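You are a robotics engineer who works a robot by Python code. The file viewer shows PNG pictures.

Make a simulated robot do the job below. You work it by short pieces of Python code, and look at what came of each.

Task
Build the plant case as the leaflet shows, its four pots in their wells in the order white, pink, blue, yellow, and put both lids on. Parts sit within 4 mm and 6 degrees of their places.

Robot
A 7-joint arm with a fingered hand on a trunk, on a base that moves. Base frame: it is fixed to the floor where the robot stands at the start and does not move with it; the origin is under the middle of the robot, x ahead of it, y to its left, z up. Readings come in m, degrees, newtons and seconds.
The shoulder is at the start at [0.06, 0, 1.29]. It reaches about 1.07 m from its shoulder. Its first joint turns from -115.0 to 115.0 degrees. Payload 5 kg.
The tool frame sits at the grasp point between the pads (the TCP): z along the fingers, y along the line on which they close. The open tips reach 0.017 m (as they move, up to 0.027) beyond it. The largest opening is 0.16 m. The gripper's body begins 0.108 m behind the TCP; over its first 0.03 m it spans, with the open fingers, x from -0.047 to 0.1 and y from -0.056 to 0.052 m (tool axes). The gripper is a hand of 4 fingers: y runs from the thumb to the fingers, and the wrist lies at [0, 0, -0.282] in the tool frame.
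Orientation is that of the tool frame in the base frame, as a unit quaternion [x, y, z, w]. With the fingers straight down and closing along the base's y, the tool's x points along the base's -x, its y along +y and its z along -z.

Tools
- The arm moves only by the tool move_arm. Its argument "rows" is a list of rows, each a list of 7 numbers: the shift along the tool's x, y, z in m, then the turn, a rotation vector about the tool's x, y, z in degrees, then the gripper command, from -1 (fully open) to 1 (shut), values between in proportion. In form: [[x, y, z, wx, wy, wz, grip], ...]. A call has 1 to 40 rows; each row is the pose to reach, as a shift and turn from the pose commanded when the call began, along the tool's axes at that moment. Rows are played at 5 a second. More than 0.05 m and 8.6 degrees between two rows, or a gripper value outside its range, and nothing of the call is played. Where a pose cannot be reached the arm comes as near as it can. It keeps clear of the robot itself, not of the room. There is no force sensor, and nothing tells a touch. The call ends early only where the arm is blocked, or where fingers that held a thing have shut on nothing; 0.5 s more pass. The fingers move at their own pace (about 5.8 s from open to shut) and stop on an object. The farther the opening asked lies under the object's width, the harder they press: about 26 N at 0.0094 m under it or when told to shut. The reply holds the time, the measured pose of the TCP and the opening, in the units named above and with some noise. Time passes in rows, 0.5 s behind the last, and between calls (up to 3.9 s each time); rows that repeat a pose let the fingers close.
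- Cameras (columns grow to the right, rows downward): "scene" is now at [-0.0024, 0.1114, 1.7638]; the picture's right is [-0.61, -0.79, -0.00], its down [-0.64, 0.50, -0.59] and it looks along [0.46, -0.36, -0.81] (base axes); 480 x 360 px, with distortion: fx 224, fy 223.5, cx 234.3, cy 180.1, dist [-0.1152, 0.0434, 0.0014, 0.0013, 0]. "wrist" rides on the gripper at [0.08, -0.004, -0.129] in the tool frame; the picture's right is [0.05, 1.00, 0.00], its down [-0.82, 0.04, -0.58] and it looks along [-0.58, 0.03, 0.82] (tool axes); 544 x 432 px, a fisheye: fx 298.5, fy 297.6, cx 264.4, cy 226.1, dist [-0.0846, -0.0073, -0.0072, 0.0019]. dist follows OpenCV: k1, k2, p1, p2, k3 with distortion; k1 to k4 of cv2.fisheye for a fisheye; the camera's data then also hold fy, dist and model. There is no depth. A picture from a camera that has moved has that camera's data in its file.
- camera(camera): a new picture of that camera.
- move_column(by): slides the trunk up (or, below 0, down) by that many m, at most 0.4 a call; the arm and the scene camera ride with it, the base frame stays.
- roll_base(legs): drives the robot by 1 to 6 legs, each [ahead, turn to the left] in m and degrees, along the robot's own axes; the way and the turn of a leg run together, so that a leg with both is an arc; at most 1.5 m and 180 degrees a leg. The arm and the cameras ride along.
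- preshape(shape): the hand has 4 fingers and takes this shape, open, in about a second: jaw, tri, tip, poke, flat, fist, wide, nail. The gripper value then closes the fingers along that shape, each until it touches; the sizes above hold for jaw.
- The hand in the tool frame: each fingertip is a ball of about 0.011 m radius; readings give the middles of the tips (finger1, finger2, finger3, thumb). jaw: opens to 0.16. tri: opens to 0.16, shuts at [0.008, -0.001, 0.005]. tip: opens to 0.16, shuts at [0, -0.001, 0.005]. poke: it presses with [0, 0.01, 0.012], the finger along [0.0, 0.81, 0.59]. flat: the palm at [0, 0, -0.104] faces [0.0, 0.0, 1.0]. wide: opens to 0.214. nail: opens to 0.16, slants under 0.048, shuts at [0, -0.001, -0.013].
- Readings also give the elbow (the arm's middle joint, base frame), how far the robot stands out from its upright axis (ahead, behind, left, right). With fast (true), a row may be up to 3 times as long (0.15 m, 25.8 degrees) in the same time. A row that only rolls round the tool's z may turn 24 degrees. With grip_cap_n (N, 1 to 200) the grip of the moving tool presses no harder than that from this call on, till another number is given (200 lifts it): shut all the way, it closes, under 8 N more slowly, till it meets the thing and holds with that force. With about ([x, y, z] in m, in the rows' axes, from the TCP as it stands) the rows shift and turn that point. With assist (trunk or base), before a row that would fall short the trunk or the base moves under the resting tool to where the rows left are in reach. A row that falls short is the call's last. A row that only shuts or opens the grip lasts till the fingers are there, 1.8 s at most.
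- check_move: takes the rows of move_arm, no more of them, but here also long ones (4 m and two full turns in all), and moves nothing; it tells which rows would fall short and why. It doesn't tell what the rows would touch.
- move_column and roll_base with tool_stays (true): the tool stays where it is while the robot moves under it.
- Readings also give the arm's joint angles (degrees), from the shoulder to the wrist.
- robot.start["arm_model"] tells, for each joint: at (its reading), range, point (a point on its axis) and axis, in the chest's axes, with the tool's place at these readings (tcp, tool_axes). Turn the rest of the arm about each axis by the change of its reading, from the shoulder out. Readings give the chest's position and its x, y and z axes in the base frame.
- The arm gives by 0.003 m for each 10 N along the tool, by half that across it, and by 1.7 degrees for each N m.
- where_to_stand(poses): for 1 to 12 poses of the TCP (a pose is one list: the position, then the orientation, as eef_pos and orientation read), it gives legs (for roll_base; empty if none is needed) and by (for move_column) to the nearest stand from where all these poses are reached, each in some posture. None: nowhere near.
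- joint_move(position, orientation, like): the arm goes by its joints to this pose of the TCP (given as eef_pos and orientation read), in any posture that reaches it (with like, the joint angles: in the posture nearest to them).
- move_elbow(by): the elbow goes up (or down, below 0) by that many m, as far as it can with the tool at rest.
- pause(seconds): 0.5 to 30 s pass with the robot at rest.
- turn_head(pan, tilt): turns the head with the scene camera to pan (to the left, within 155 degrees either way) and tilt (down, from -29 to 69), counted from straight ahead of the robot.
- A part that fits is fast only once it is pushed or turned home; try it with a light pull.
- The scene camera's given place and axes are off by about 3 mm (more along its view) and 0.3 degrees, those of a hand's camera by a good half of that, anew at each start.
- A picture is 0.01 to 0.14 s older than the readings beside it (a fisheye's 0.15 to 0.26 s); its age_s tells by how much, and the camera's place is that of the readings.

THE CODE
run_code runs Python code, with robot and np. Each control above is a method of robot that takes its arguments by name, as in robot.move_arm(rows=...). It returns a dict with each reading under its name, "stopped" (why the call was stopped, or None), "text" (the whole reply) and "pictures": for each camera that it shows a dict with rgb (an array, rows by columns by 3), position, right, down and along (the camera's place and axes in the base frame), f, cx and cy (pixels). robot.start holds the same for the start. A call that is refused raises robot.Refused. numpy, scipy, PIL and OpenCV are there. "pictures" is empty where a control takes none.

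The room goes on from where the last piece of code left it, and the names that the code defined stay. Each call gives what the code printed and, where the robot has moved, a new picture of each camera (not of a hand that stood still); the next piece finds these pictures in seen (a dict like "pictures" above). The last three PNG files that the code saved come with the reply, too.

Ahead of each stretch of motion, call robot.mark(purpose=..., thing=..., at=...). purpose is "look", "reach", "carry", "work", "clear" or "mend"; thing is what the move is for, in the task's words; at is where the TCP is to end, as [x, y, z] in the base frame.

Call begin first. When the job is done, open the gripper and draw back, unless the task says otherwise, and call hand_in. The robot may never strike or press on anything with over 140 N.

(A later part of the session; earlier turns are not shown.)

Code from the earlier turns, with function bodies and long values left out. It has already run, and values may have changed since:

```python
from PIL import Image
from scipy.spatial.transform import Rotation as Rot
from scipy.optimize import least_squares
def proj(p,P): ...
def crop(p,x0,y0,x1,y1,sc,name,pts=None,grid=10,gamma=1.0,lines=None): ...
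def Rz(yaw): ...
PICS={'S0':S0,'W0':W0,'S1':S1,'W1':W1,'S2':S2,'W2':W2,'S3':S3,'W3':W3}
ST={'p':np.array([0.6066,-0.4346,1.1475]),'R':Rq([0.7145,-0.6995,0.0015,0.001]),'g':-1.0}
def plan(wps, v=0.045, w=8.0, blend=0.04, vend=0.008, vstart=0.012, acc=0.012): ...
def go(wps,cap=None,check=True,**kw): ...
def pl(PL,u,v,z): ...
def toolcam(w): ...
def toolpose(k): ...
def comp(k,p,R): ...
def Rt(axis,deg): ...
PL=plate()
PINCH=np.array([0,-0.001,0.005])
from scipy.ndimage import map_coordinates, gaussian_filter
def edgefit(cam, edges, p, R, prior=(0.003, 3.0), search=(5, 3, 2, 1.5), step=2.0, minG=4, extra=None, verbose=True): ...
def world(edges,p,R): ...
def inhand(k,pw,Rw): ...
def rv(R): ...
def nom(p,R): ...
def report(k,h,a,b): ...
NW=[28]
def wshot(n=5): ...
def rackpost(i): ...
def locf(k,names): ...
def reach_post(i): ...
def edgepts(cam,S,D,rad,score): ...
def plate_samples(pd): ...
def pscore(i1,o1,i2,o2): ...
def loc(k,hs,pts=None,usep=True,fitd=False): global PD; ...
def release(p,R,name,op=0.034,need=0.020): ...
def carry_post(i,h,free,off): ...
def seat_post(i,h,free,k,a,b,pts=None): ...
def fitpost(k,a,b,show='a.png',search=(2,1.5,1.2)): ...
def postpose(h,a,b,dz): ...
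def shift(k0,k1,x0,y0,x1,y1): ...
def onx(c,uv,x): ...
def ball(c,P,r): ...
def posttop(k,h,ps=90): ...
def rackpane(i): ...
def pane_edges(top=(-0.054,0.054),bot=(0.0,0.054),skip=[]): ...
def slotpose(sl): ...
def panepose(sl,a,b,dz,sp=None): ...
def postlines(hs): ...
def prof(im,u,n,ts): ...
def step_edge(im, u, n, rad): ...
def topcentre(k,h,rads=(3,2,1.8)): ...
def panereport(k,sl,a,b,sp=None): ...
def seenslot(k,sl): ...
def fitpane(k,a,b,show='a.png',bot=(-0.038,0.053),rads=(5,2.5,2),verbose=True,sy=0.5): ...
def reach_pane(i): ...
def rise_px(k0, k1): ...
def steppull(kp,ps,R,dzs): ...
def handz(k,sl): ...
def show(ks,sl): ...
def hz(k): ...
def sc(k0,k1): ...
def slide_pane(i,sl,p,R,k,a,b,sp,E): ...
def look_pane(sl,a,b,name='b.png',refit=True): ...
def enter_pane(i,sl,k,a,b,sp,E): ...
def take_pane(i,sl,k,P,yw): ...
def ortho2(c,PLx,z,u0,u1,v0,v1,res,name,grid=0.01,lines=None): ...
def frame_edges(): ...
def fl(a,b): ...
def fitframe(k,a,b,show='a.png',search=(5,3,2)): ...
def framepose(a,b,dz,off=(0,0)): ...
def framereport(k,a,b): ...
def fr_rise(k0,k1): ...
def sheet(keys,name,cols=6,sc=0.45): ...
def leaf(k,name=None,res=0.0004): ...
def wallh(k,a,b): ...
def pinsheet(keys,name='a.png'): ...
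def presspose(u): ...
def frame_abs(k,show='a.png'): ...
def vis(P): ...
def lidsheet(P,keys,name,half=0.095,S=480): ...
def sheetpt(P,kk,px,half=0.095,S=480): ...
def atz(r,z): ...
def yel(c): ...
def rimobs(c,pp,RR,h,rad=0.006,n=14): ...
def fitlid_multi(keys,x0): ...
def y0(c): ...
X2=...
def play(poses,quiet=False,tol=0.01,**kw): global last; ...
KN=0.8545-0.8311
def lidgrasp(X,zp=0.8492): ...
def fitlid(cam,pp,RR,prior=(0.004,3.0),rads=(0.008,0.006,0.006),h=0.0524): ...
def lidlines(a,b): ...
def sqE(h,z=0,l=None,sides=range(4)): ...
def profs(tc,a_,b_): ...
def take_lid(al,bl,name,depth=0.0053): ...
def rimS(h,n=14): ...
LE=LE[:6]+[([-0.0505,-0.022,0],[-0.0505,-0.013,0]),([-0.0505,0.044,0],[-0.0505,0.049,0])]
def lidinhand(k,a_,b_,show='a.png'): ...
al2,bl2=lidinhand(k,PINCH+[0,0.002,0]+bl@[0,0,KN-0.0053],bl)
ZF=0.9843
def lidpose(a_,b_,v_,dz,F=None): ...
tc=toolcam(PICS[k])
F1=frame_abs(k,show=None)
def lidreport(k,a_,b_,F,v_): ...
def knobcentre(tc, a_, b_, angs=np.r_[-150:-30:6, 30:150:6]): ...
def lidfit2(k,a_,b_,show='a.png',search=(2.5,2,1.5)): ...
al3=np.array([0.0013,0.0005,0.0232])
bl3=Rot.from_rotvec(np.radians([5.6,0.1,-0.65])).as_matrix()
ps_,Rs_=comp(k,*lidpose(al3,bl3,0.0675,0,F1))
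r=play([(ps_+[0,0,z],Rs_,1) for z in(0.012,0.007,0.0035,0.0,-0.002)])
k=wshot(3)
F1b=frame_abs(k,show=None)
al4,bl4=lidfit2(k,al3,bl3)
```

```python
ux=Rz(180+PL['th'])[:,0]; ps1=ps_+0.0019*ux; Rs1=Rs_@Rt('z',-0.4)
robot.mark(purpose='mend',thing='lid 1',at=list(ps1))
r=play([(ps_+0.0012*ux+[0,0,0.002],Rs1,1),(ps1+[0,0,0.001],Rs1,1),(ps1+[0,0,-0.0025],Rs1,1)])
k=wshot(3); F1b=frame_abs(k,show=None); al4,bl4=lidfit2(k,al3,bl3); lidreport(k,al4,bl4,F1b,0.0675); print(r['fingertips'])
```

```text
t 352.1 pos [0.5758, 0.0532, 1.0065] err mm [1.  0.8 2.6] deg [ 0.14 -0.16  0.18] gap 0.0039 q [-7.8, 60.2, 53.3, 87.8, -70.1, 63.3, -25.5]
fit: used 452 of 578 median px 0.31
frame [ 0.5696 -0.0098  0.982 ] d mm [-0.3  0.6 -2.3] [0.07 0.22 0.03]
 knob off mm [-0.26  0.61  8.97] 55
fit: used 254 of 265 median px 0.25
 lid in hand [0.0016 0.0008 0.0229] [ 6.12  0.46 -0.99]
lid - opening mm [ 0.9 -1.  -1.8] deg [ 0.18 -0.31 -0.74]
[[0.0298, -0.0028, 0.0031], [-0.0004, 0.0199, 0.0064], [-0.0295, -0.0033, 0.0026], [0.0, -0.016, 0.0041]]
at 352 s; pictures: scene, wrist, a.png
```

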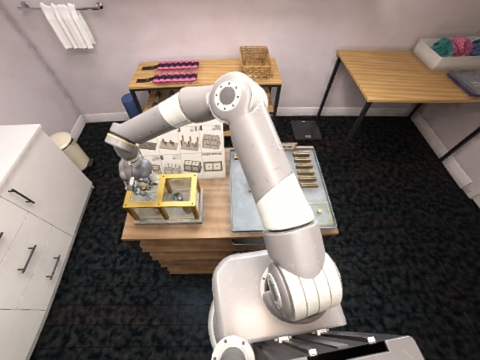

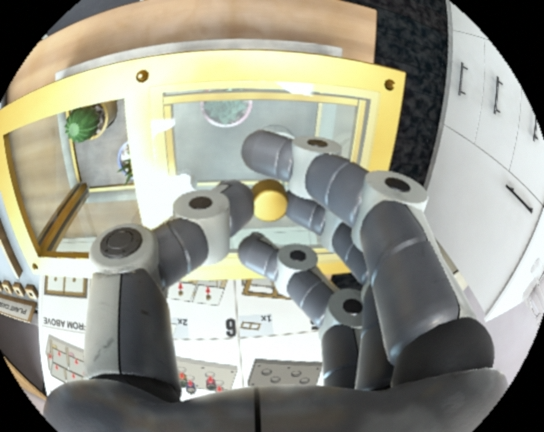

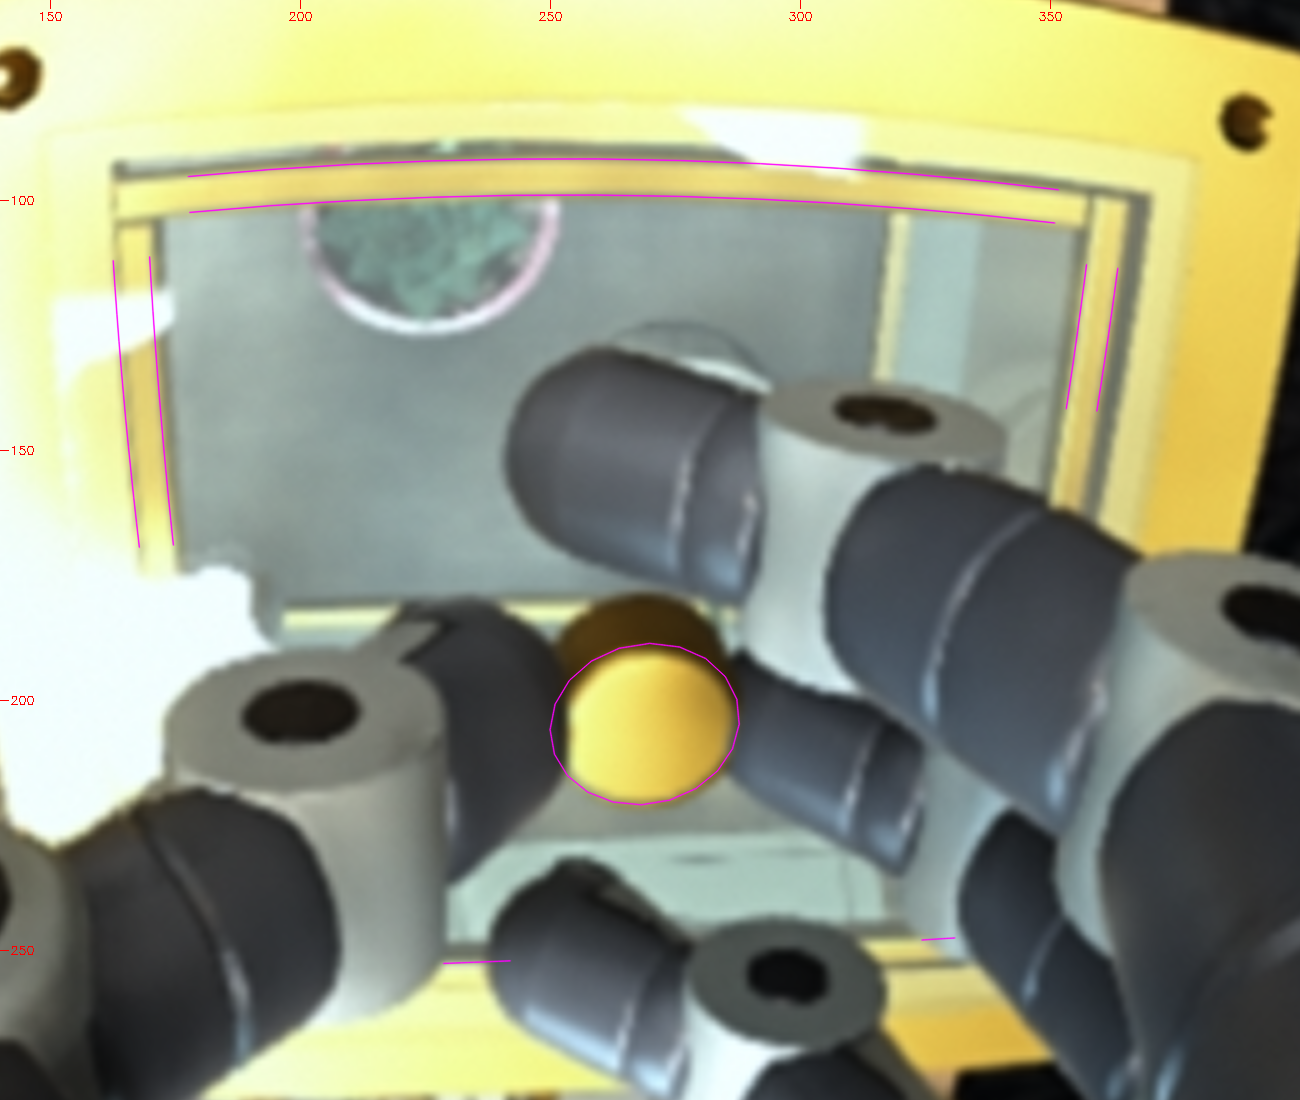

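```python
def frame_tool(k,side,show=None):
    # frame in the tool's axes, from its outline and the opening on the given side only
    tc=toolcam(PICS[k]); a_,b_=inhand(k,pl(PL,0,0,ZF),Rz(180+PL['th']))
    E=[([0.0785,-0.146,0],[0.0785,0.146,0]),([-0.0785,-0.146,0],[-0.0785,0.146,0]),([-0.0785,0.146,0],[0.0785,0.146,0]),([-0.0785,-0.146,0],[0.0785,-0.146,0])]
    for s_ in side:
        q_=[[-0.05625,s_*0.01125,0],[0.05625,s_*0.01125,0],[0.05625,s_*0.12375,0],[-0.05625,s_*0.12375,0]]; E+=[(q_[i],q_[(i+1)%4]) for i in range(4)]
    a_,b_=edgefit(tc,E,a_,b_,prior=(0.003,0.3),search=(5,3,2),step=3)
    if show: crop(tc,0,0,544,330,2.6,show,lines=world(E,a_,b_),grid=50)
    return a_,b_
kl=['W%d'%(NW[0]-i) for i in(2,1,0)]
for kk in kl:
    af,bf=frame_tool(kk,[-1],'a.png'); print(kk,'TCP in frame mm',np.round(-bf.T@af*1000,1),rv(bf),PICS[kk]['cmd'][0])
tc=toolcam(PICS[kl[-1]])
o1=np.hstack([crop(tc,140,70,200,130,11,None,gamma=2),crop(tc,335,75,395,135,11,None,gamma=2)])
o2=np.hstack([crop(tc,200,225,260,285,11,None,gamma=2),crop(tc,300,225,360,285,11,None,gamma=2)])
Image.fromarray(np.vstack([o1,o2])).save('b.png')
print('profiles in the frame top plane'); 
def profs2(tc,a_,b_,rgs):
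    ts=np.arange(0.044,0.068,0.0001); I=tc['rgb'].astype(np.float32)
    for q_,rg in rgs:
        pr=0
        for t in np.linspace(*rg,20):
            uv=proj(tc,a_+(np.c_[ts,np.full(len(ts),t),0*ts]@Rt('z',90*q_).T)@b_.T); pr=pr+np.stack([map_coordinates(I[...,c],[uv[:,1],uv[:,0]],order=1) for c in range(3)],-1)/20
        gv=pr[6:]-pr[:-6]; g=np.linalg.norm(gv,axis=1); pk=[i for i in range(4,len(g)-4) if g[i]==g[max(0,i-5):i+6].max() and g[i]>3]
        print(q_,rg,[(float(round(ts[i+3]*1e3,1)),int(g[i]*np.sign(gv[i,0]))) for i in pk])
RG=[(0,(-0.048,-0.036)),(0,(0.036,0.048)),(1,(-0.048,-0.04)),(1,(-0.025,-0.018)),(2,(0.017,0.022)),(2,(-0.049,-0.044)),(3,(0.04,0.048)),(3,(0.02,0.028))]
profs2(tc,af+bf@[0,0.0675,0],bf,RG)
```

```text
fit: used 451 of 513 median px 0.2
W128 TCP in frame mm [ -0.   65.4 -40.9] [ 4.93  0.15 -0.17] [0.5757 0.0529 1.0242]
fit: used 438 of 543 median px 0.2
W129 TCP in frame mm [ -1.7  63.9 -25.5] [ 6.04  0.72 -0.68] [0.5767 0.0523 1.0044]
fit: used 439 of 544 median px 0.19
W130 TCP in frame mm [ -0.3  63.2 -24.7] [ 6.03  0.81 -0.2 ] [0.5748 0.0524 1.0039]
profiles in the frame top plane
0 (-0.048, -0.036) [(50.9, 25), (54.6, -47), (55.9, 42), (60.9, -9), (62.5, 4)]
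0 (0.036, 0.048) [(51.9, 32), (55.6, -53), (57.0, 62), (61.9, -14)]
1 (-0.048, -0.04) [(47.7, -21), (49.6, 41), (53.8, -43), (56.8, 50), (61.4, -9)]
1 (-0.025, -0.018) [(47.9, -19), (49.8, 44), (51.3, -12), (54.1, -32), (56.8, 45), (61.6, -9), (63.2, 9)]
2 (0.017, 0.022) [(48.4, -32), (51.9, 48), (55.6, -5), (57.4, 8), (64.1, -3)]
2 (-0.049, -0.044) [(51.6, 10), (54.4, -28), (56.4, 35), (62.4, -4), (66.3, 5)]
3 (0.04, 0.048) [(49.5, 4), (51.0, -30), (52.3, 39), (55.5, -17), (56.7, 25), (63.5, -6), (66.3, 3)]
3 (0.02, 0.028) [(48.9, 3), (50.8, -25), (52.2, 39), (55.4, -17), (56.6, 35), (61.5, 6), (62.4, -6), (64.3, -8), (66.7, 3)]
at 352 s; pictures: a.png, b.png
```

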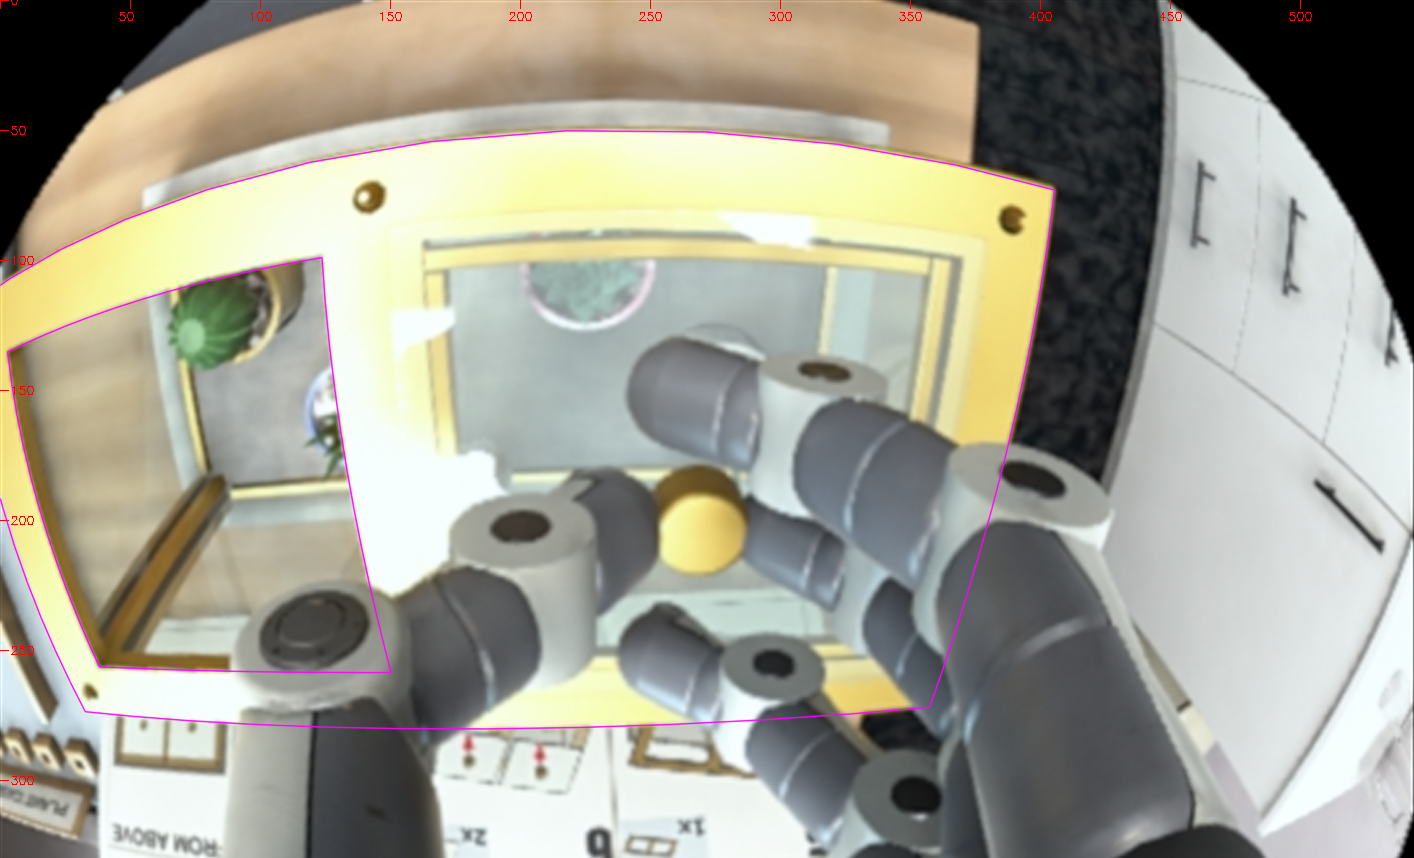

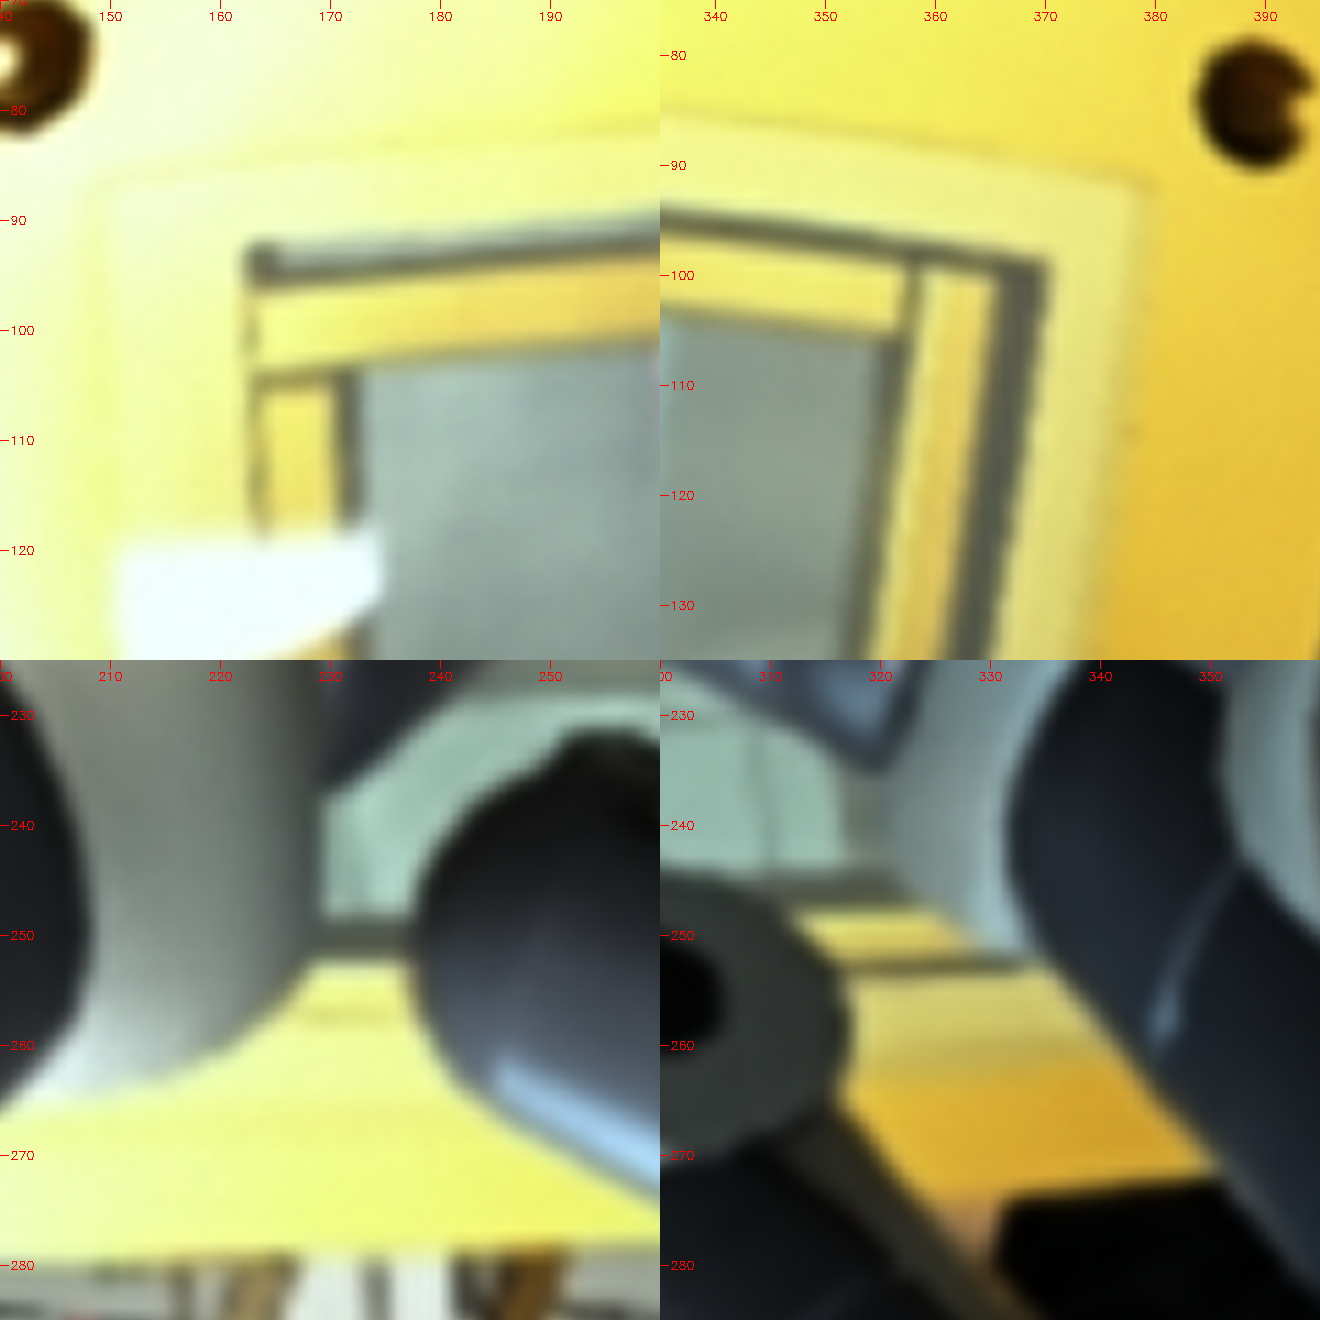

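```python
uy=Rz(180+PL['th'])[:,1]; ps2=ps1+0.0008*uy-0.0003*ux
robot.mark(purpose='work',thing='lid 1',at=list(ps2))
r=play([(ps2+[0,0,-0.005],Rs_,1),(ps2+[0,0,-0.0068],Rs_,1)],tol=0.013)
k=wshot(3); af,bf=frame_tool(k,[-1]); print('TCP in frame mm',np.round(-bf.T@af*1000,1),rv(bf)); al4,bl4=lidfit2(k,al4,bl4); print('lid in frame',np.round(bf.T@(al4-af)*1000,1),rv(bf.T@bl4)); print(r['fingertips'])
profs2(toolcam(PICS[k]),af+bf@[0,0.0675,0],bf,RG)
```

```text
t 352.7 pos [0.5759, 0.0534, 1.0064] err mm [0.7 0.2 6.8] deg [ 0.14 -0.18  0.11] gap 0.0037 q [-8.1, 60.3, 53.0, 87.6, -70.1, 63.3, -25.0]
fit: used 421 of 545 median px 0.19
TCP in frame mm [ -0.3  63.1 -22.6] [ 6.08  0.82 -0.65]
 knob off mm [-0.39  0.22  8.98] 55
fit: used 252 of 266 median px 0.25
 lid in hand [0.0017 0.0012 0.0227] [ 5.37  0.4  -1.12]
lid in frame [ 1.1 66.7 -0.1] [-0.71 -0.45 -0.45]
[[0.0298, -0.0028, 0.0031], [-0.0004, 0.0199, 0.0064], [-0.0295, -0.0033, 0.0026], [0.0, -0.016, 0.0041]]
0 (-0.048, -0.036) [(51.7, 27), (55.4, -52), (56.7, 58), (61.5, -6), (62.9, 5)]
0 (0.036, 0.048) [(52.1, 37), (55.7, -59), (57.1, 63), (61.8, -11), (63.0, 6)]
1 (-0.048, -0.04) [(47.6, -21), (49.5, 43), (53.7, -44), (56.8, 49), (62.8, 7)]
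1 (-0.025, -0.018) [(45.9, 4), (47.8, -16), (49.5, 41), (51.1, -11), (53.9, -34), (56.8, 42), (63.1, 8)]
2 (0.017, 0.022) [(46.4, -30), (49.9, 44), (53.6, -44), (56.3, 52)]
2 (-0.049, -0.044) [(44.7, 4), (47.5, 8), (51.2, 8), (54.0, -37), (56.0, 35), (61.8, -3), (64.8, 5)]
3 (0.04, 0.048) [(48.5, 18), (50.0, -25), (51.5, 27), (55.3, -28), (56.5, 33), (63.1, -10), (66.0, -3), (66.8, 3)]
3 (0.02, 0.028) [(50.0, -25), (51.5, 44), (55.1, -52), (56.5, 55), (61.3, 21), (63.3, -16), (65.6, -3), (67.1, 3)]
at 353 s; pictures: scene, wrist, a.png
```

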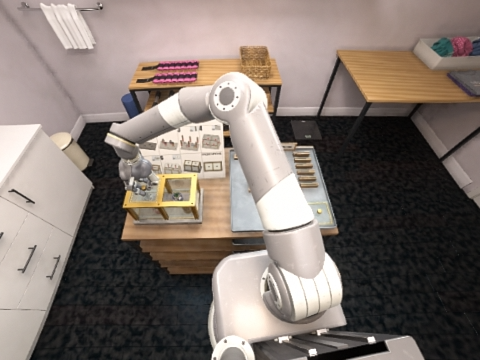

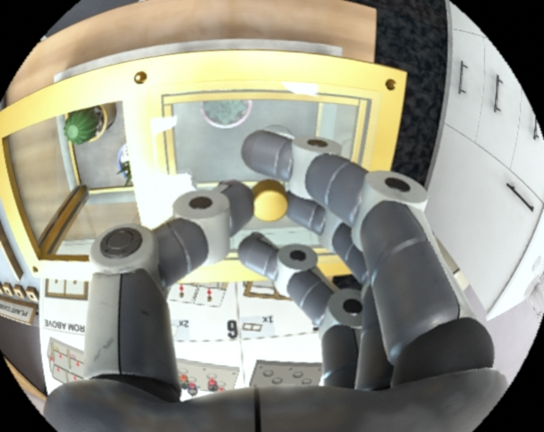

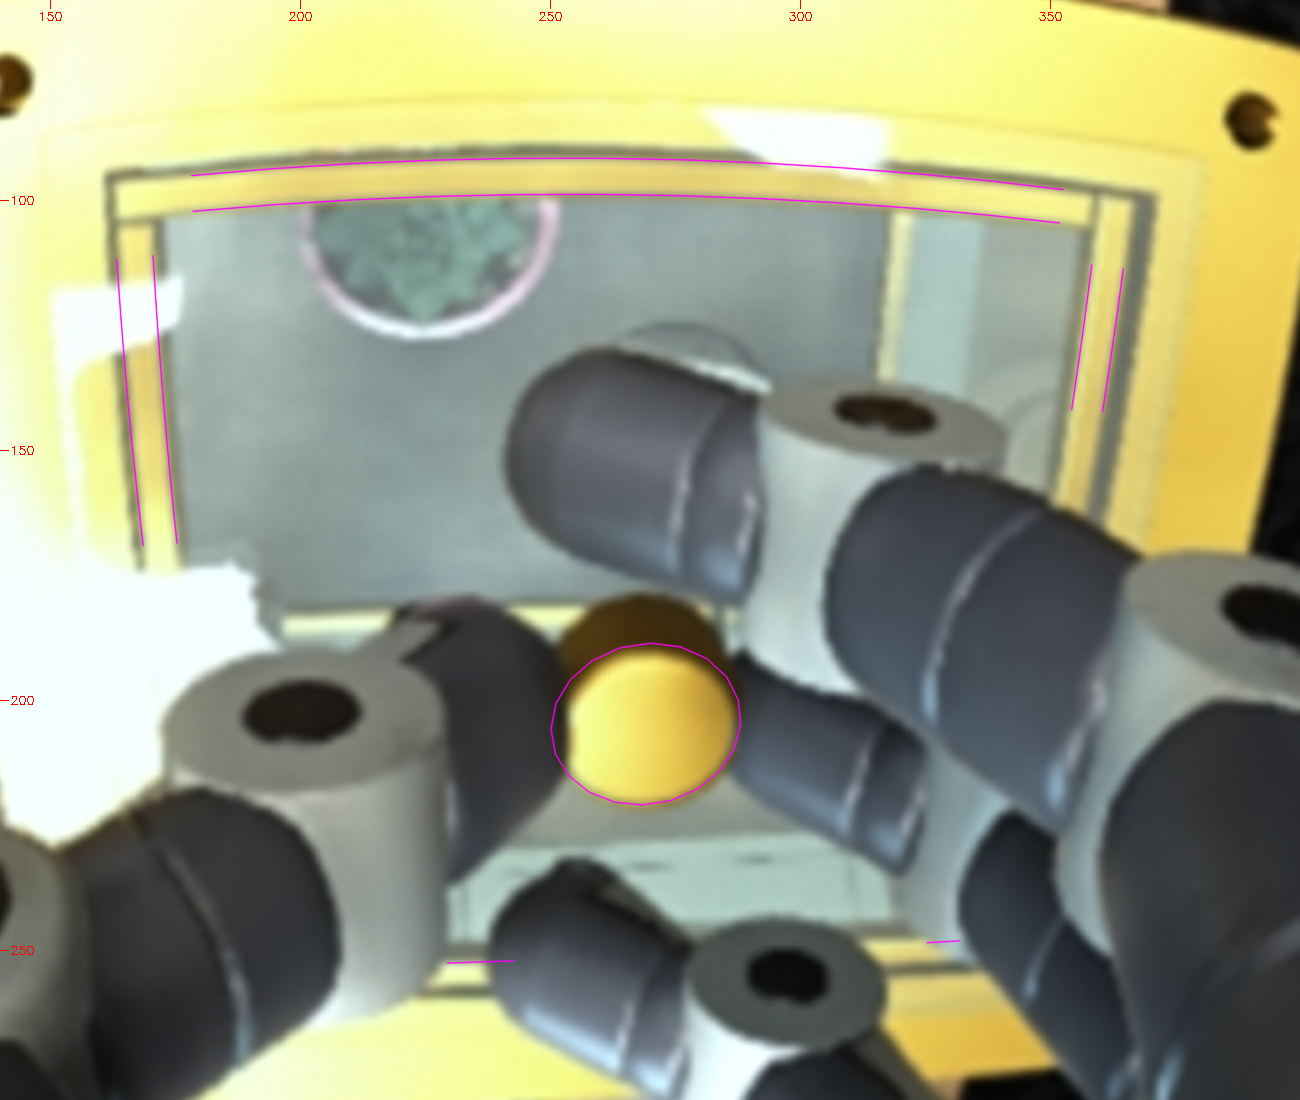

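```python
kp=k
robot.mark(purpose='work',thing='lid 1',at=list(ps2+[0,0,0.0018]))
r=play([(ps2+[0,0,-0.002],Rs_,1),(ps2+[0,0,0.0018],Rs_,1)],tol=0.013)
k=wshot(3); af,bf=frame_tool(k,[-1]); print('TCP in frame mm',np.round(-bf.T@af*1000,1),rv(bf)); al5,bl5=lidfit2(k,al4,bl4); print('lid in frame',np.round(bf.T@(al5-af)*1000,1),rv(bf.T@bl5)); print(r['fingertips'])
profs2(toolcam(PICS[k]),af+bf@[0,0.0675,0],bf,RG); print(frame_abs(k,None)[0])
```

```text
t 353.5 pos [0.5763, 0.0529, 1.0077] err mm [ 1.1 -0.3 -0.5] deg [ 0.14 -0.06  0.12] gap 0.0019 q [-7.9, 59.9, 53.1, 87.8, -69.8, 63.4, -25.1]
fit: used 433 of 543 median px 0.2
TCP in frame mm [ -0.2  63.6 -24.3] [ 5.94  0.71 -0.63]
 knob off mm [ 0.17 -1.1   8.96] 55
fit: used 250 of 266 median px 0.21
 lid in hand [0.0016 0.0004 0.0238] [ 4.44  0.47 -0.82]
lid in frame [ 1.1 66.5 -0.7] [-1.5  -0.27 -0.18]
[[0.0298, -0.0028, 0.0031], [-0.0001, 0.0192, 0.0069], [-0.0295, -0.0033, 0.0026], [-0.0004, -0.0169, 0.0037]]
0 (-0.048, -0.036) [(51.7, 30), (55.6, -57), (56.9, 66), (61.9, -9), (63.0, 4)]
0 (0.036, 0.048) [(51.5, 34), (55.3, -56), (56.9, 58), (61.7, -14)]
1 (-0.048, -0.04) [(48.2, -19), (50.1, 40), (54.4, -42), (56.7, 51), (62.0, -9), (63.3, 8)]
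1 (-0.025, -0.018) [(45.7, 3), (46.3, 3), (48.2, -15), (50.1, 41), (51.5, -10), (54.3, -36), (56.9, 47), (62.0, -9), (63.4, 9)]
2 (0.017, 0.022) [(45.9, -36), (49.4, 42), (53.9, -35), (56.7, 47), (61.4, -3)]
2 (-0.049, -0.044) [(44.8, 5), (46.0, 5), (49.3, 7), (51.0, 7), (52.2, 7), (54.1, -25), (56.3, 23), (62.9, -5), (65.9, 5)]
3 (0.04, 0.048) [(46.2, 19), (49.9, -26), (51.5, 28), (55.2, -29), (56.5, 35), (63.1, -7), (66.4, -3)]
3 (0.02, 0.028) [(50.1, -24), (51.6, 44), (55.1, -46), (56.5, 53), (59.6, 20), (63.3, -14), (66.2, 3)]
fit: used 449 of 576 median px 0.37
frame [ 0.5701 -0.0104  0.9836] d mm [ 0.2  0.  -0.7] [ 0.03  0.16 -0.01]
[ 0.5701 -0.0104  0.9836]
at 354 s; pictures: scene, wrist, a.png
```

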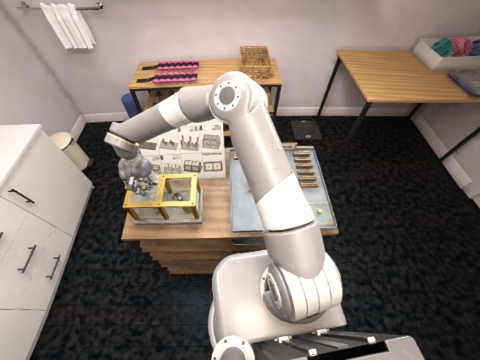

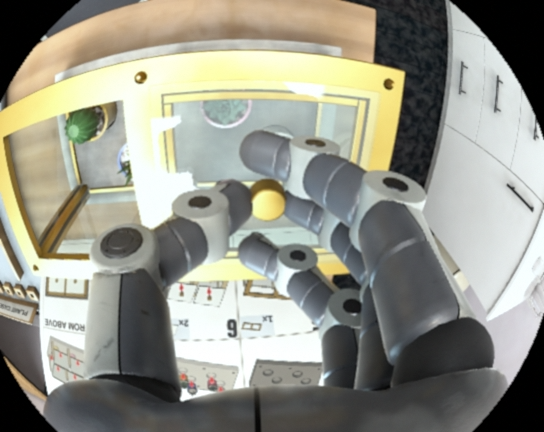

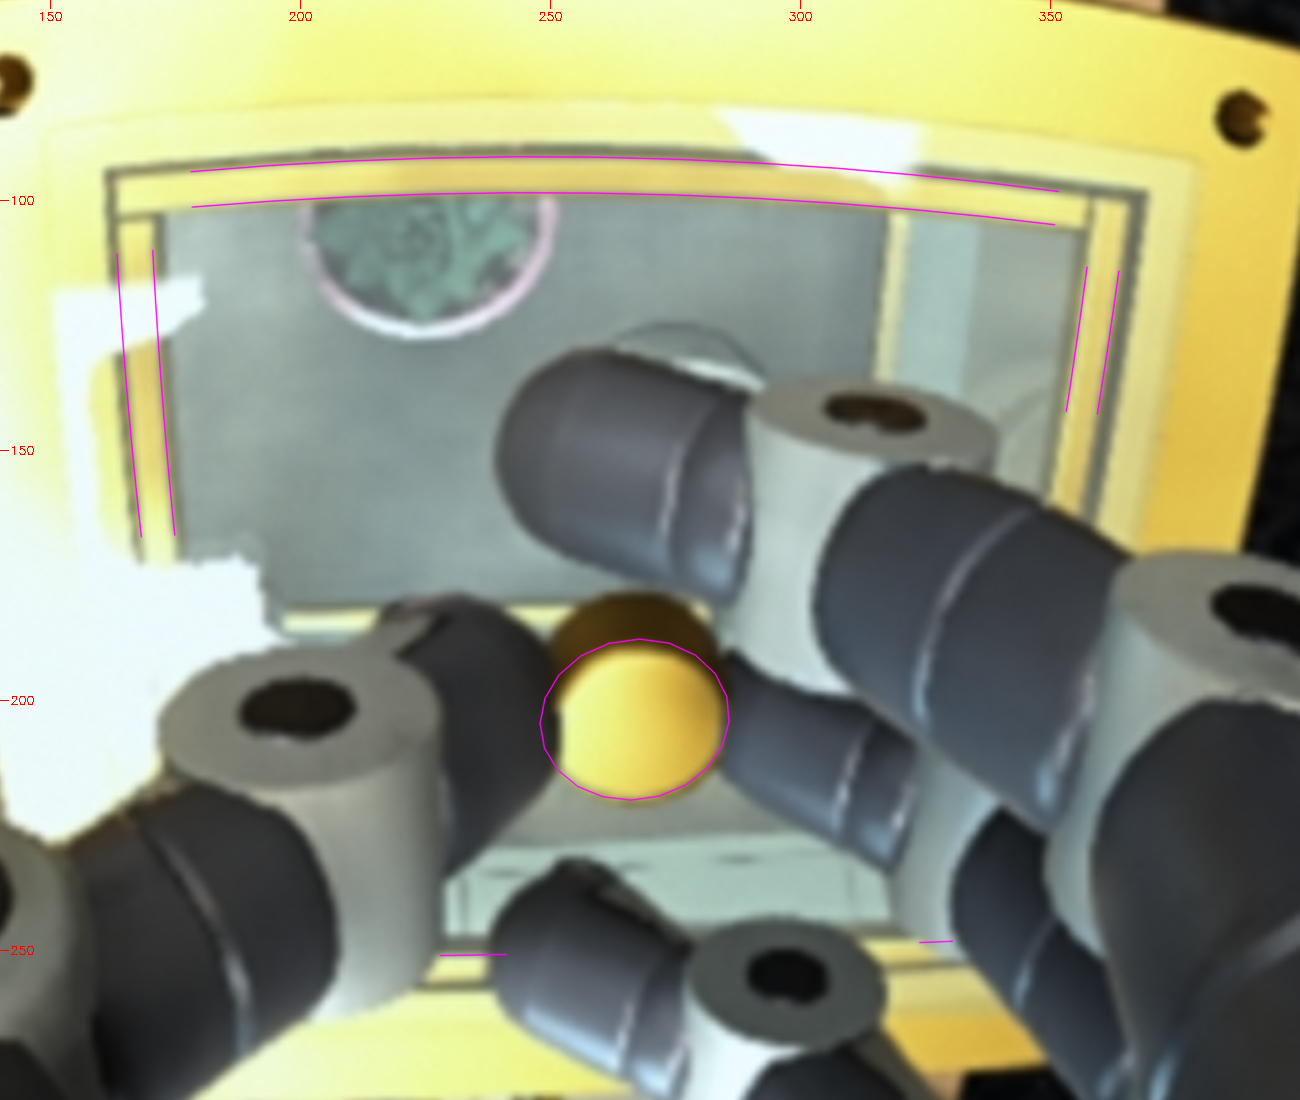

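```python
pr_=ps2+0.0003*uy-0.0004*ux+[0,0,-0.0015]
robot.mark(purpose='work',thing='lid 1',at=list(pr_))
play([(pr_,Rs_,1)])
release(pr_+[0,0,0.001],Rs_,'lid 1',op=0.034,need=0.027); print(last['fingertips'])
kr1=wshot(3); af,bf=frame_tool(kr1,[-1]); al5,bl5=lidfit2(kr1,al4,bl4,'b.png'); print('lid in frame',np.round(bf.T@(al5-af)*1000,1),rv(bf.T@bl5))
profs2(toolcam(PICS[kr1]),af+bf@[0,0.0675,0],bf,RG)
d=bf.T@(al5-af)-[0,0.0675,0]; assert np.abs(d[:2]).max()<0.0022 and abs(d[2])<0.0012
P2,Rg2=lidgrasp(X2+[-0.0005,0,0,0,0]); Rg2=Rg2@Rt('x',-1.0); pg,Rg=nom(P2+[0,0,0.005],Rg2)
robot.mark(purpose='reach',thing='lid 2',at=list(P2))
wps=[(ST['p']+[0,0,0.045],ST['R']),([0.53,-0.28,1.04],None),(pg+[0,0.0,0.085],Rg),(pg,Rg)]
kw=dict(blend=[0.02,0.1,0.04],vend=0.005,vstart=0.008)
print(np.array([x[0] for x in plan(wps,**kw)]))
go(wps,**kw)
k=wshot(); al,bl=inhand(k,X2[:3],Rz(180+X2[3])); print(al,rv(bl))
al,bl=fitlid(toolcam(PICS[k]),al,bl,prior=(0.003,0.3),h=0.0525); print(al,rv(bl),'knob top - pinch',al+bl@[0,0,-KN]-PINCH); tc=toolcam(PICS[k]); knobcentre(tc,al,bl)
crop(tc,100,60,440,340,4,'a.png',lines=lidlines(al,bl),grid=50)
```

```text
t 354.0 pos [0.5775, 0.0523, 1.0079] err mm [ 1.9 -1.2  3. ] deg [ 0.14 -0.18  0.23] gap 0.0014 q [-8.1, 60.1, 53.0, 87.5, -69.8, 63.5, -25.3]
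t 355.1 pos [0.5775, 0.0537, 1.008] err mm [1.9 0.2 2.1] deg [ 0.14 -0.18  0.11] gap 0.0361 q [-8.1, 60.1, 53.0, 87.5, -69.8, 63.4, -25.2]
[[0.0301, 0.0218, 0.0062], [-0.0001, 0.0312, 0.0055], [-0.0303, 0.0207, 0.0043], [0.0007, -0.0327, 0.0033]]
fit: used 455 of 544 median px 0.21
 knob off mm [ 0.26 -1.29  8.96] 55
fit: used 256 of 266 median px 0.2
 lid in hand [ 0.0018 -0.0001  0.0237] [ 5.27  0.52 -0.54]
lid in frame [ 0.6 66.8  0. ] [-0.76 -0.25  0.13]
0 (-0.048, -0.036) [(51.4, 28), (55.3, -58), (56.6, 59), (61.4, -6), (62.6, 5)]
0 (0.036, 0.048) [(51.2, 31), (54.8, -50), (56.5, 40), (61.1, -10), (62.2, 5)]
1 (-0.048, -0.04) [(48.2, -22), (50.0, 40), (51.4, -11), (54.3, -40), (56.7, 48), (63.5, 8)]
1 (-0.025, -0.018) [(45.1, -11), (46.8, -9), (49.8, 12), (53.3, -7), (55.2, 3), (59.8, 24), (63.4, 10)]
2 (0.017, 0.022) [(46.0, -32), (49.5, 40), (54.1, -37), (56.7, 49)]
2 (-0.049, -0.044) [(47.8, -14), (49.6, -9), (54.3, -17), (55.2, -17), (62.7, 25)]
3 (0.04, 0.048) [(46.8, 12), (49.4, -23), (51.0, 30), (54.8, -34), (56.4, 36), (62.5, -11), (65.2, 4), (67.3, 3)]
3 (0.02, 0.028) [(49.7, -28), (51.1, 43), (54.8, -49), (56.4, 56), (60.1, 3), (61.3, -3), (62.5, 4), (66.1, 4)]
[[ 0.5756  0.0535  1.0192]
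 [ 0.5752  0.0506  1.0432]
 [ 0.5707  0.0175  1.0497]
 [ 0.5648 -0.0253  1.0483]
 [ 0.5589 -0.0683  1.0469]
 [ 0.5531 -0.1113  1.0455]
 [ 0.5472 -0.1544  1.0441]
 [ 0.5413 -0.1974  1.0426]
 [ 0.535  -0.2402  1.0396]
 [ 0.5282 -0.2829  1.0348]
 [ 0.521  -0.3252  1.0281]
 [ 0.5133 -0.3671  1.0197]
 [ 0.5054 -0.4087  1.0101]
 [ 0.4974 -0.4503  1.0005]
 [ 0.4894 -0.4919  0.9908]
 [ 0.4815 -0.5335  0.9812]
 [ 0.4735 -0.5751  0.9715]
 [ 0.4656 -0.6167  0.9618]
 [ 0.4576 -0.6583  0.9519]
 [ 0.452  -0.6875  0.9243]
 [ 0.4515 -0.6904  0.8918]
 [ 0.4515 -0.6904  0.8702]
 [ 0.4515 -0.6904  0.8598]]
t 360.2 pos [0.4541, -0.6904, 0.86] err mm [ 2.6 -0.   0.2] deg [ 0.33 -0.13 -0.28] gap 0.0348 q [80.8, 61.3, 41.0, 115.6, -78.2, 40.5, -86.2]
[ 0.0011 -0.003   0.0289] [ 4.92  0.12 -0.27]
lid fit 45 px 0.05
[ 0.0019 -0.0035  0.0274] [ 5.    0.2  -0.15] knob top - pinch [ 0.0018 -0.0004 -0.0009]
 knob off mm [-0.58 -0.41  9.34] 55
at 360 s; pictures: scene, wrist, b.png, a.png
```

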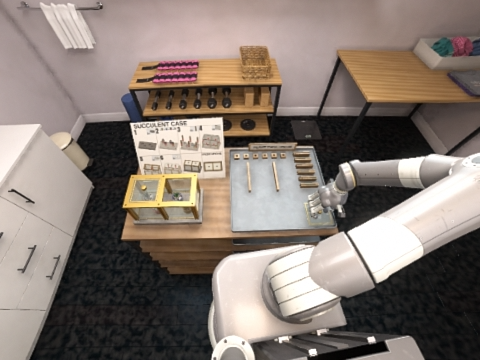

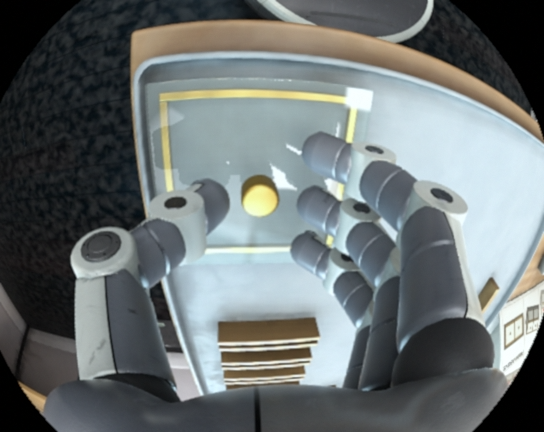

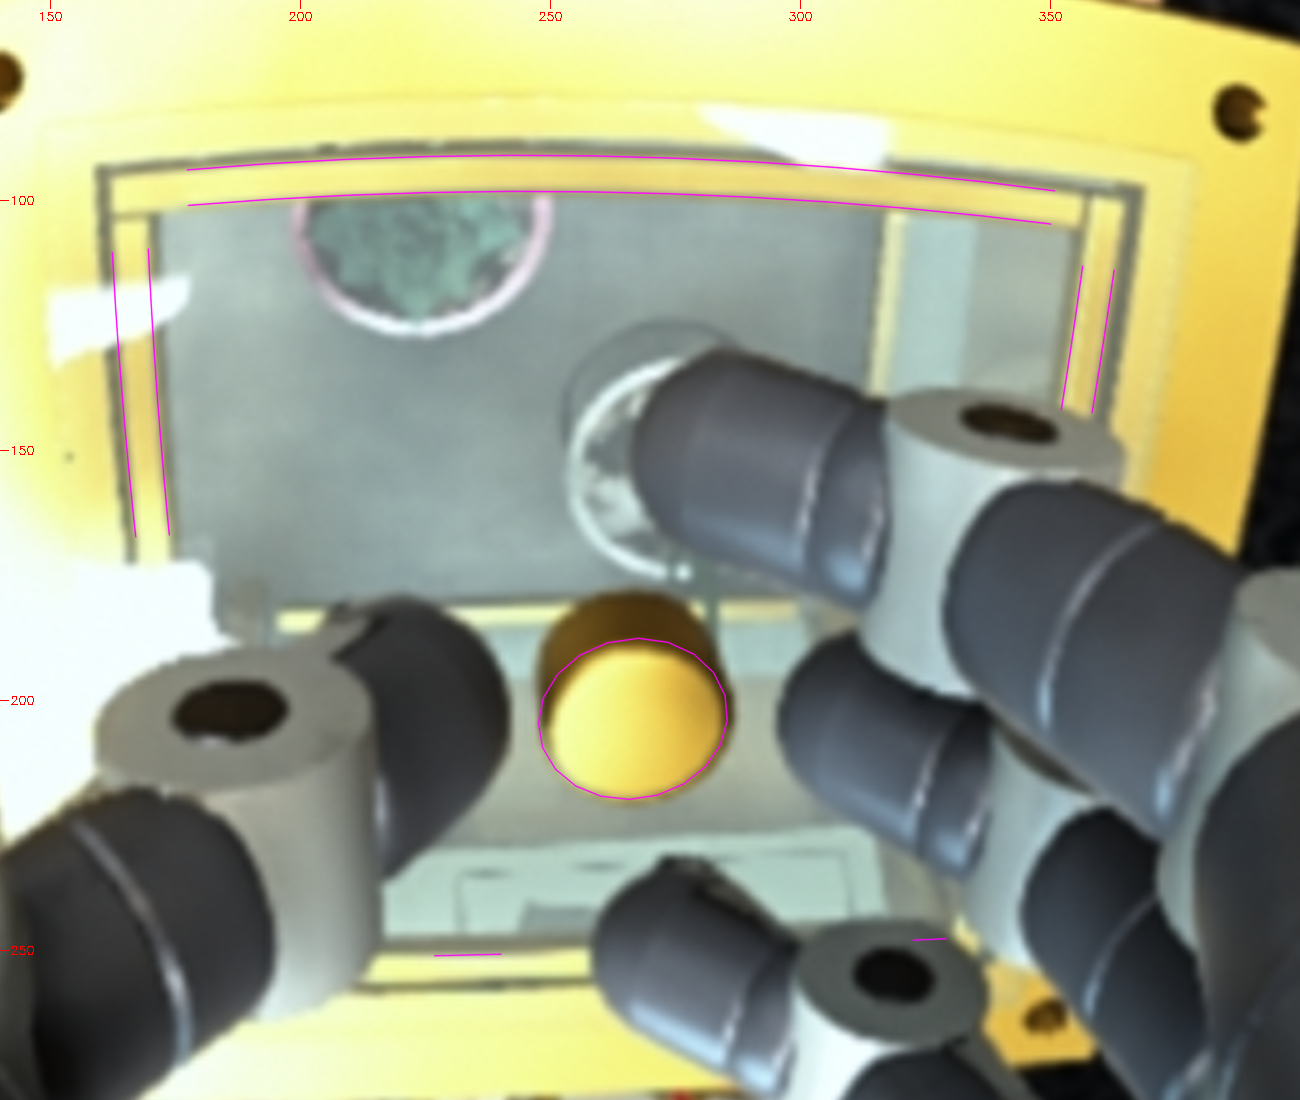

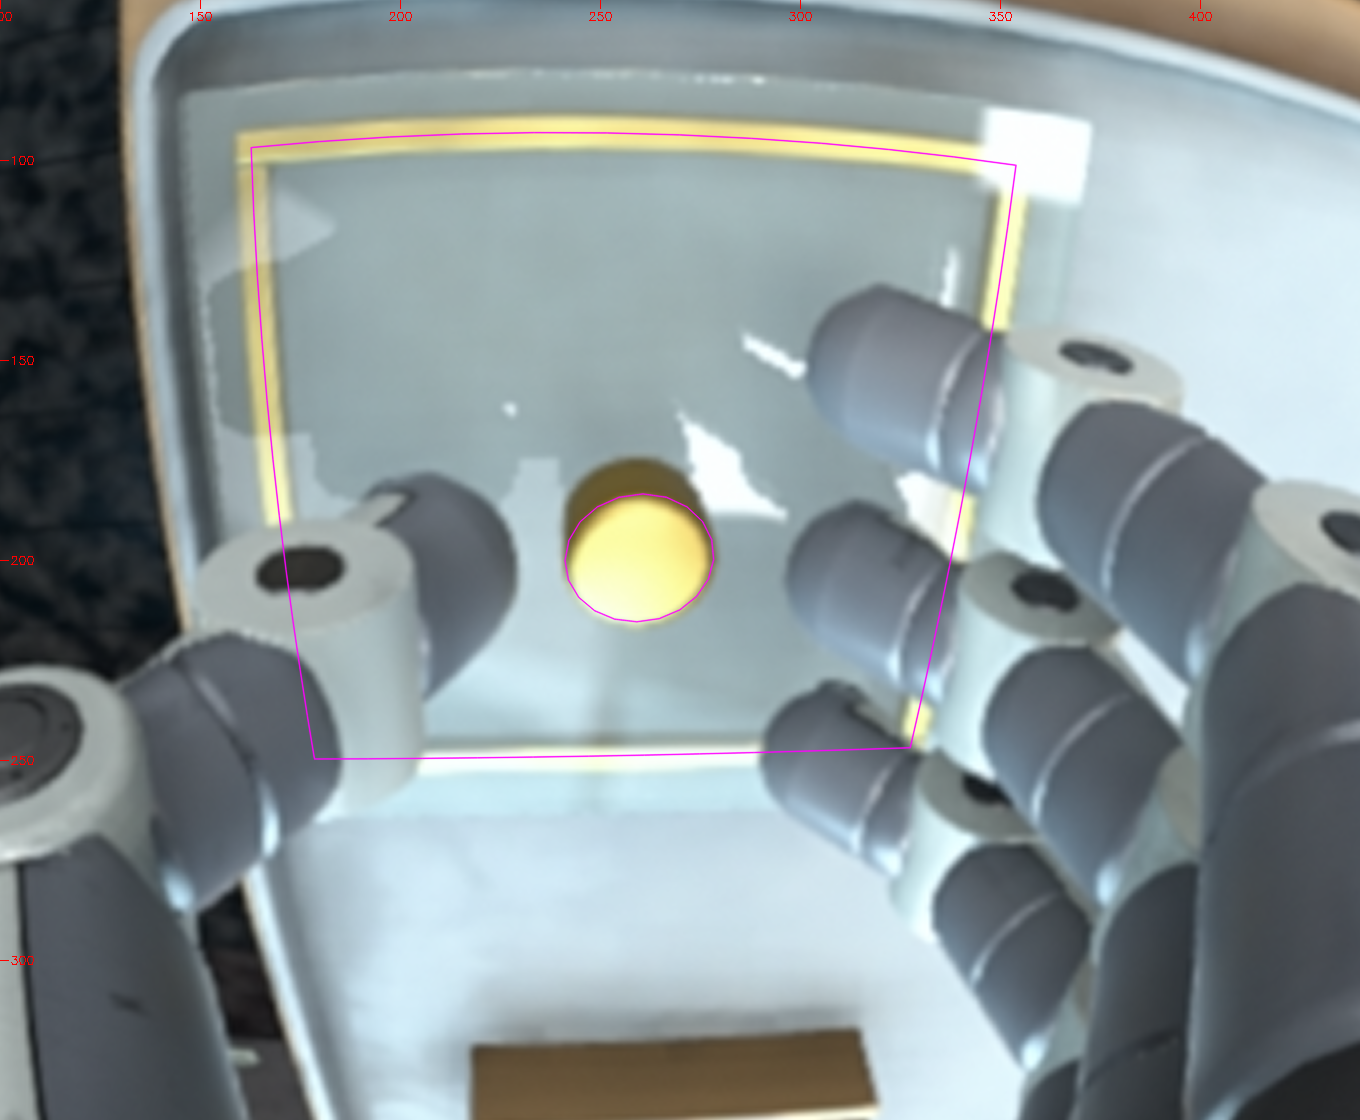

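```python
q,R_=take_lid(al+[-0.0003,-0.003,0.0004],bl,'lid 2')
T=np.array(last['fingertips']); assert 0.032<np.linalg.norm(T[1]-T[3])<0.042
k=wshot(3); al2,bl2=lidinhand(k,PINCH+[0,0.0035,0]+bl@[0,0,KN-0.0053],bl,'b.png')
bl2=Rot.from_rotvec(np.radians([5.3,0.2,rv(bl2)[2]-0.2])).as_matrix()
assert abs(al2[0])<0.004
ph,Rh=nom(*lidpose(al2,bl2,-0.0675,0.012))
robot.mark(purpose='carry',thing='lid 2',at=list(lidpose(al2,bl2,-0.0675,0)[0]))
wps=[(q+[0,0,0.075],ST['R']),([0.54,-0.30,1.055],None),(ph*[1,1,0]+[0,0,1.055],Rh),(ph,Rh)]
kw=dict(blend=[0.045,0.08,0.025],vend=0.004,vstart=0.005,acc=0.008,v=0.04)
print(np.array([x[0] for x in plan(wps,**kw)]))
r=go(wps,**kw); print(r['fingertips'])
k=wshot(); af,bf=frame_tool(k,[1],'c.png'); al3,bl3=lidfit2(k,al2+[0,0,0.0005],bl2); al3,bl3=lidfit2(k,al3,bl3); print('TCP in frame mm',np.round(-bf.T@af*1000,1),rv(bf)); print('lid in frame',np.round(bf.T@(al3-af)*1000,1),rv(bf.T@bl3))
```

```text
shift [ 0.0012 -0.0039  0.0047]
t 363.0 pos [0.4525, -0.6917, 0.8543] err mm [ 2.5  2.1 -0.4] deg [ 0.33 -0.14 -0.05] gap 0.0071 q [81.0, 61.8, 40.5, 115.2, -78.3, 40.2, -86.7]
[[0.0298, -0.0009, 0.0028], [-0.0001, 0.0224, 0.0063], [-0.0302, -0.0006, 0.0022], [0.0006, -0.0137, 0.0021]]
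lid fit 41 px 0.04
 band [-0.0002  0.0041  0.022 ] [ 6.54 -0.78 -0.14]
fit: used 254 of 266 median px 0.11
 lid in hand [-0.0001  0.0042  0.0222] [ 6.79  0.18 -0.09] knob top - pinch [-0.0002  0.0079 -0.006 ]
[[ 0.45   -0.6938  0.8633]
 [ 0.45   -0.6938  0.8793]
 [ 0.4502 -0.6928  0.9028]
 [ 0.4536 -0.678   0.9291]
 [ 0.4611 -0.6452  0.9452]
 [ 0.4693 -0.6092  0.9566]
 [ 0.4776 -0.5732  0.9681]
 [ 0.4858 -0.5372  0.9795]
 [ 0.494  -0.5012  0.991 ]
 [ 0.5022 -0.4652  1.0024]
 [ 0.5105 -0.4292  1.0139]
 [ 0.5187 -0.3932  1.0253]
 [ 0.5268 -0.3571  1.0365]
 [ 0.5341 -0.3202  1.0453]
 [ 0.5403 -0.2825  1.0513]
 [ 0.5454 -0.2443  1.0545]
 [ 0.5496 -0.2059  1.055 ]
 [ 0.5535 -0.1674  1.055 ]
 [ 0.5572 -0.1306  1.055 ]
 [ 0.5603 -0.1007  1.0544]
 [ 0.5619 -0.0844  1.0412]
 [ 0.562  -0.084   1.0262]
 [ 0.562  -0.084   1.0186]]
t 368.0 pos [0.5643, -0.0823, 1.0192] err mm [2.3 1.7 0.6] deg [ 0.2  -0.03  0.11] gap 0.0048 q [10.9, 51.6, 57.0, 107.3, -68.7, 56.5, -26.4]
[[0.0301, -0.0032, 0.0023], [0.0001, 0.0239, 0.0063], [-0.0297, -0.0009, 0.0017], [0.0003, -0.0125, 0.0027]]
fit: used 421 of 497 median px 0.29
 knob off mm [-0.27 -0.07  9.09] 55
fit: used 251 of 265 median px 0.3
 lid in hand [-0.0005  0.004   0.0245] [ 5.55  0.21 -0.56]
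 knob off mm [-1.02  0.03  9.24] 55
fit: used 248 of 263 median px 0.28
 lid in hand [-0.0004  0.004   0.0247] [ 5.48  0.58 -0.55]
TCP in frame mm [ -0.1 -73.5 -36.5] [ 5.26  0.05 -0.37]
lid in frame [ -0.6 -67.3 -12.2] [ 0.21  0.52 -0.2 ]
at 368 s; pictures: scene, wrist, b.png, c.png, a.png
```

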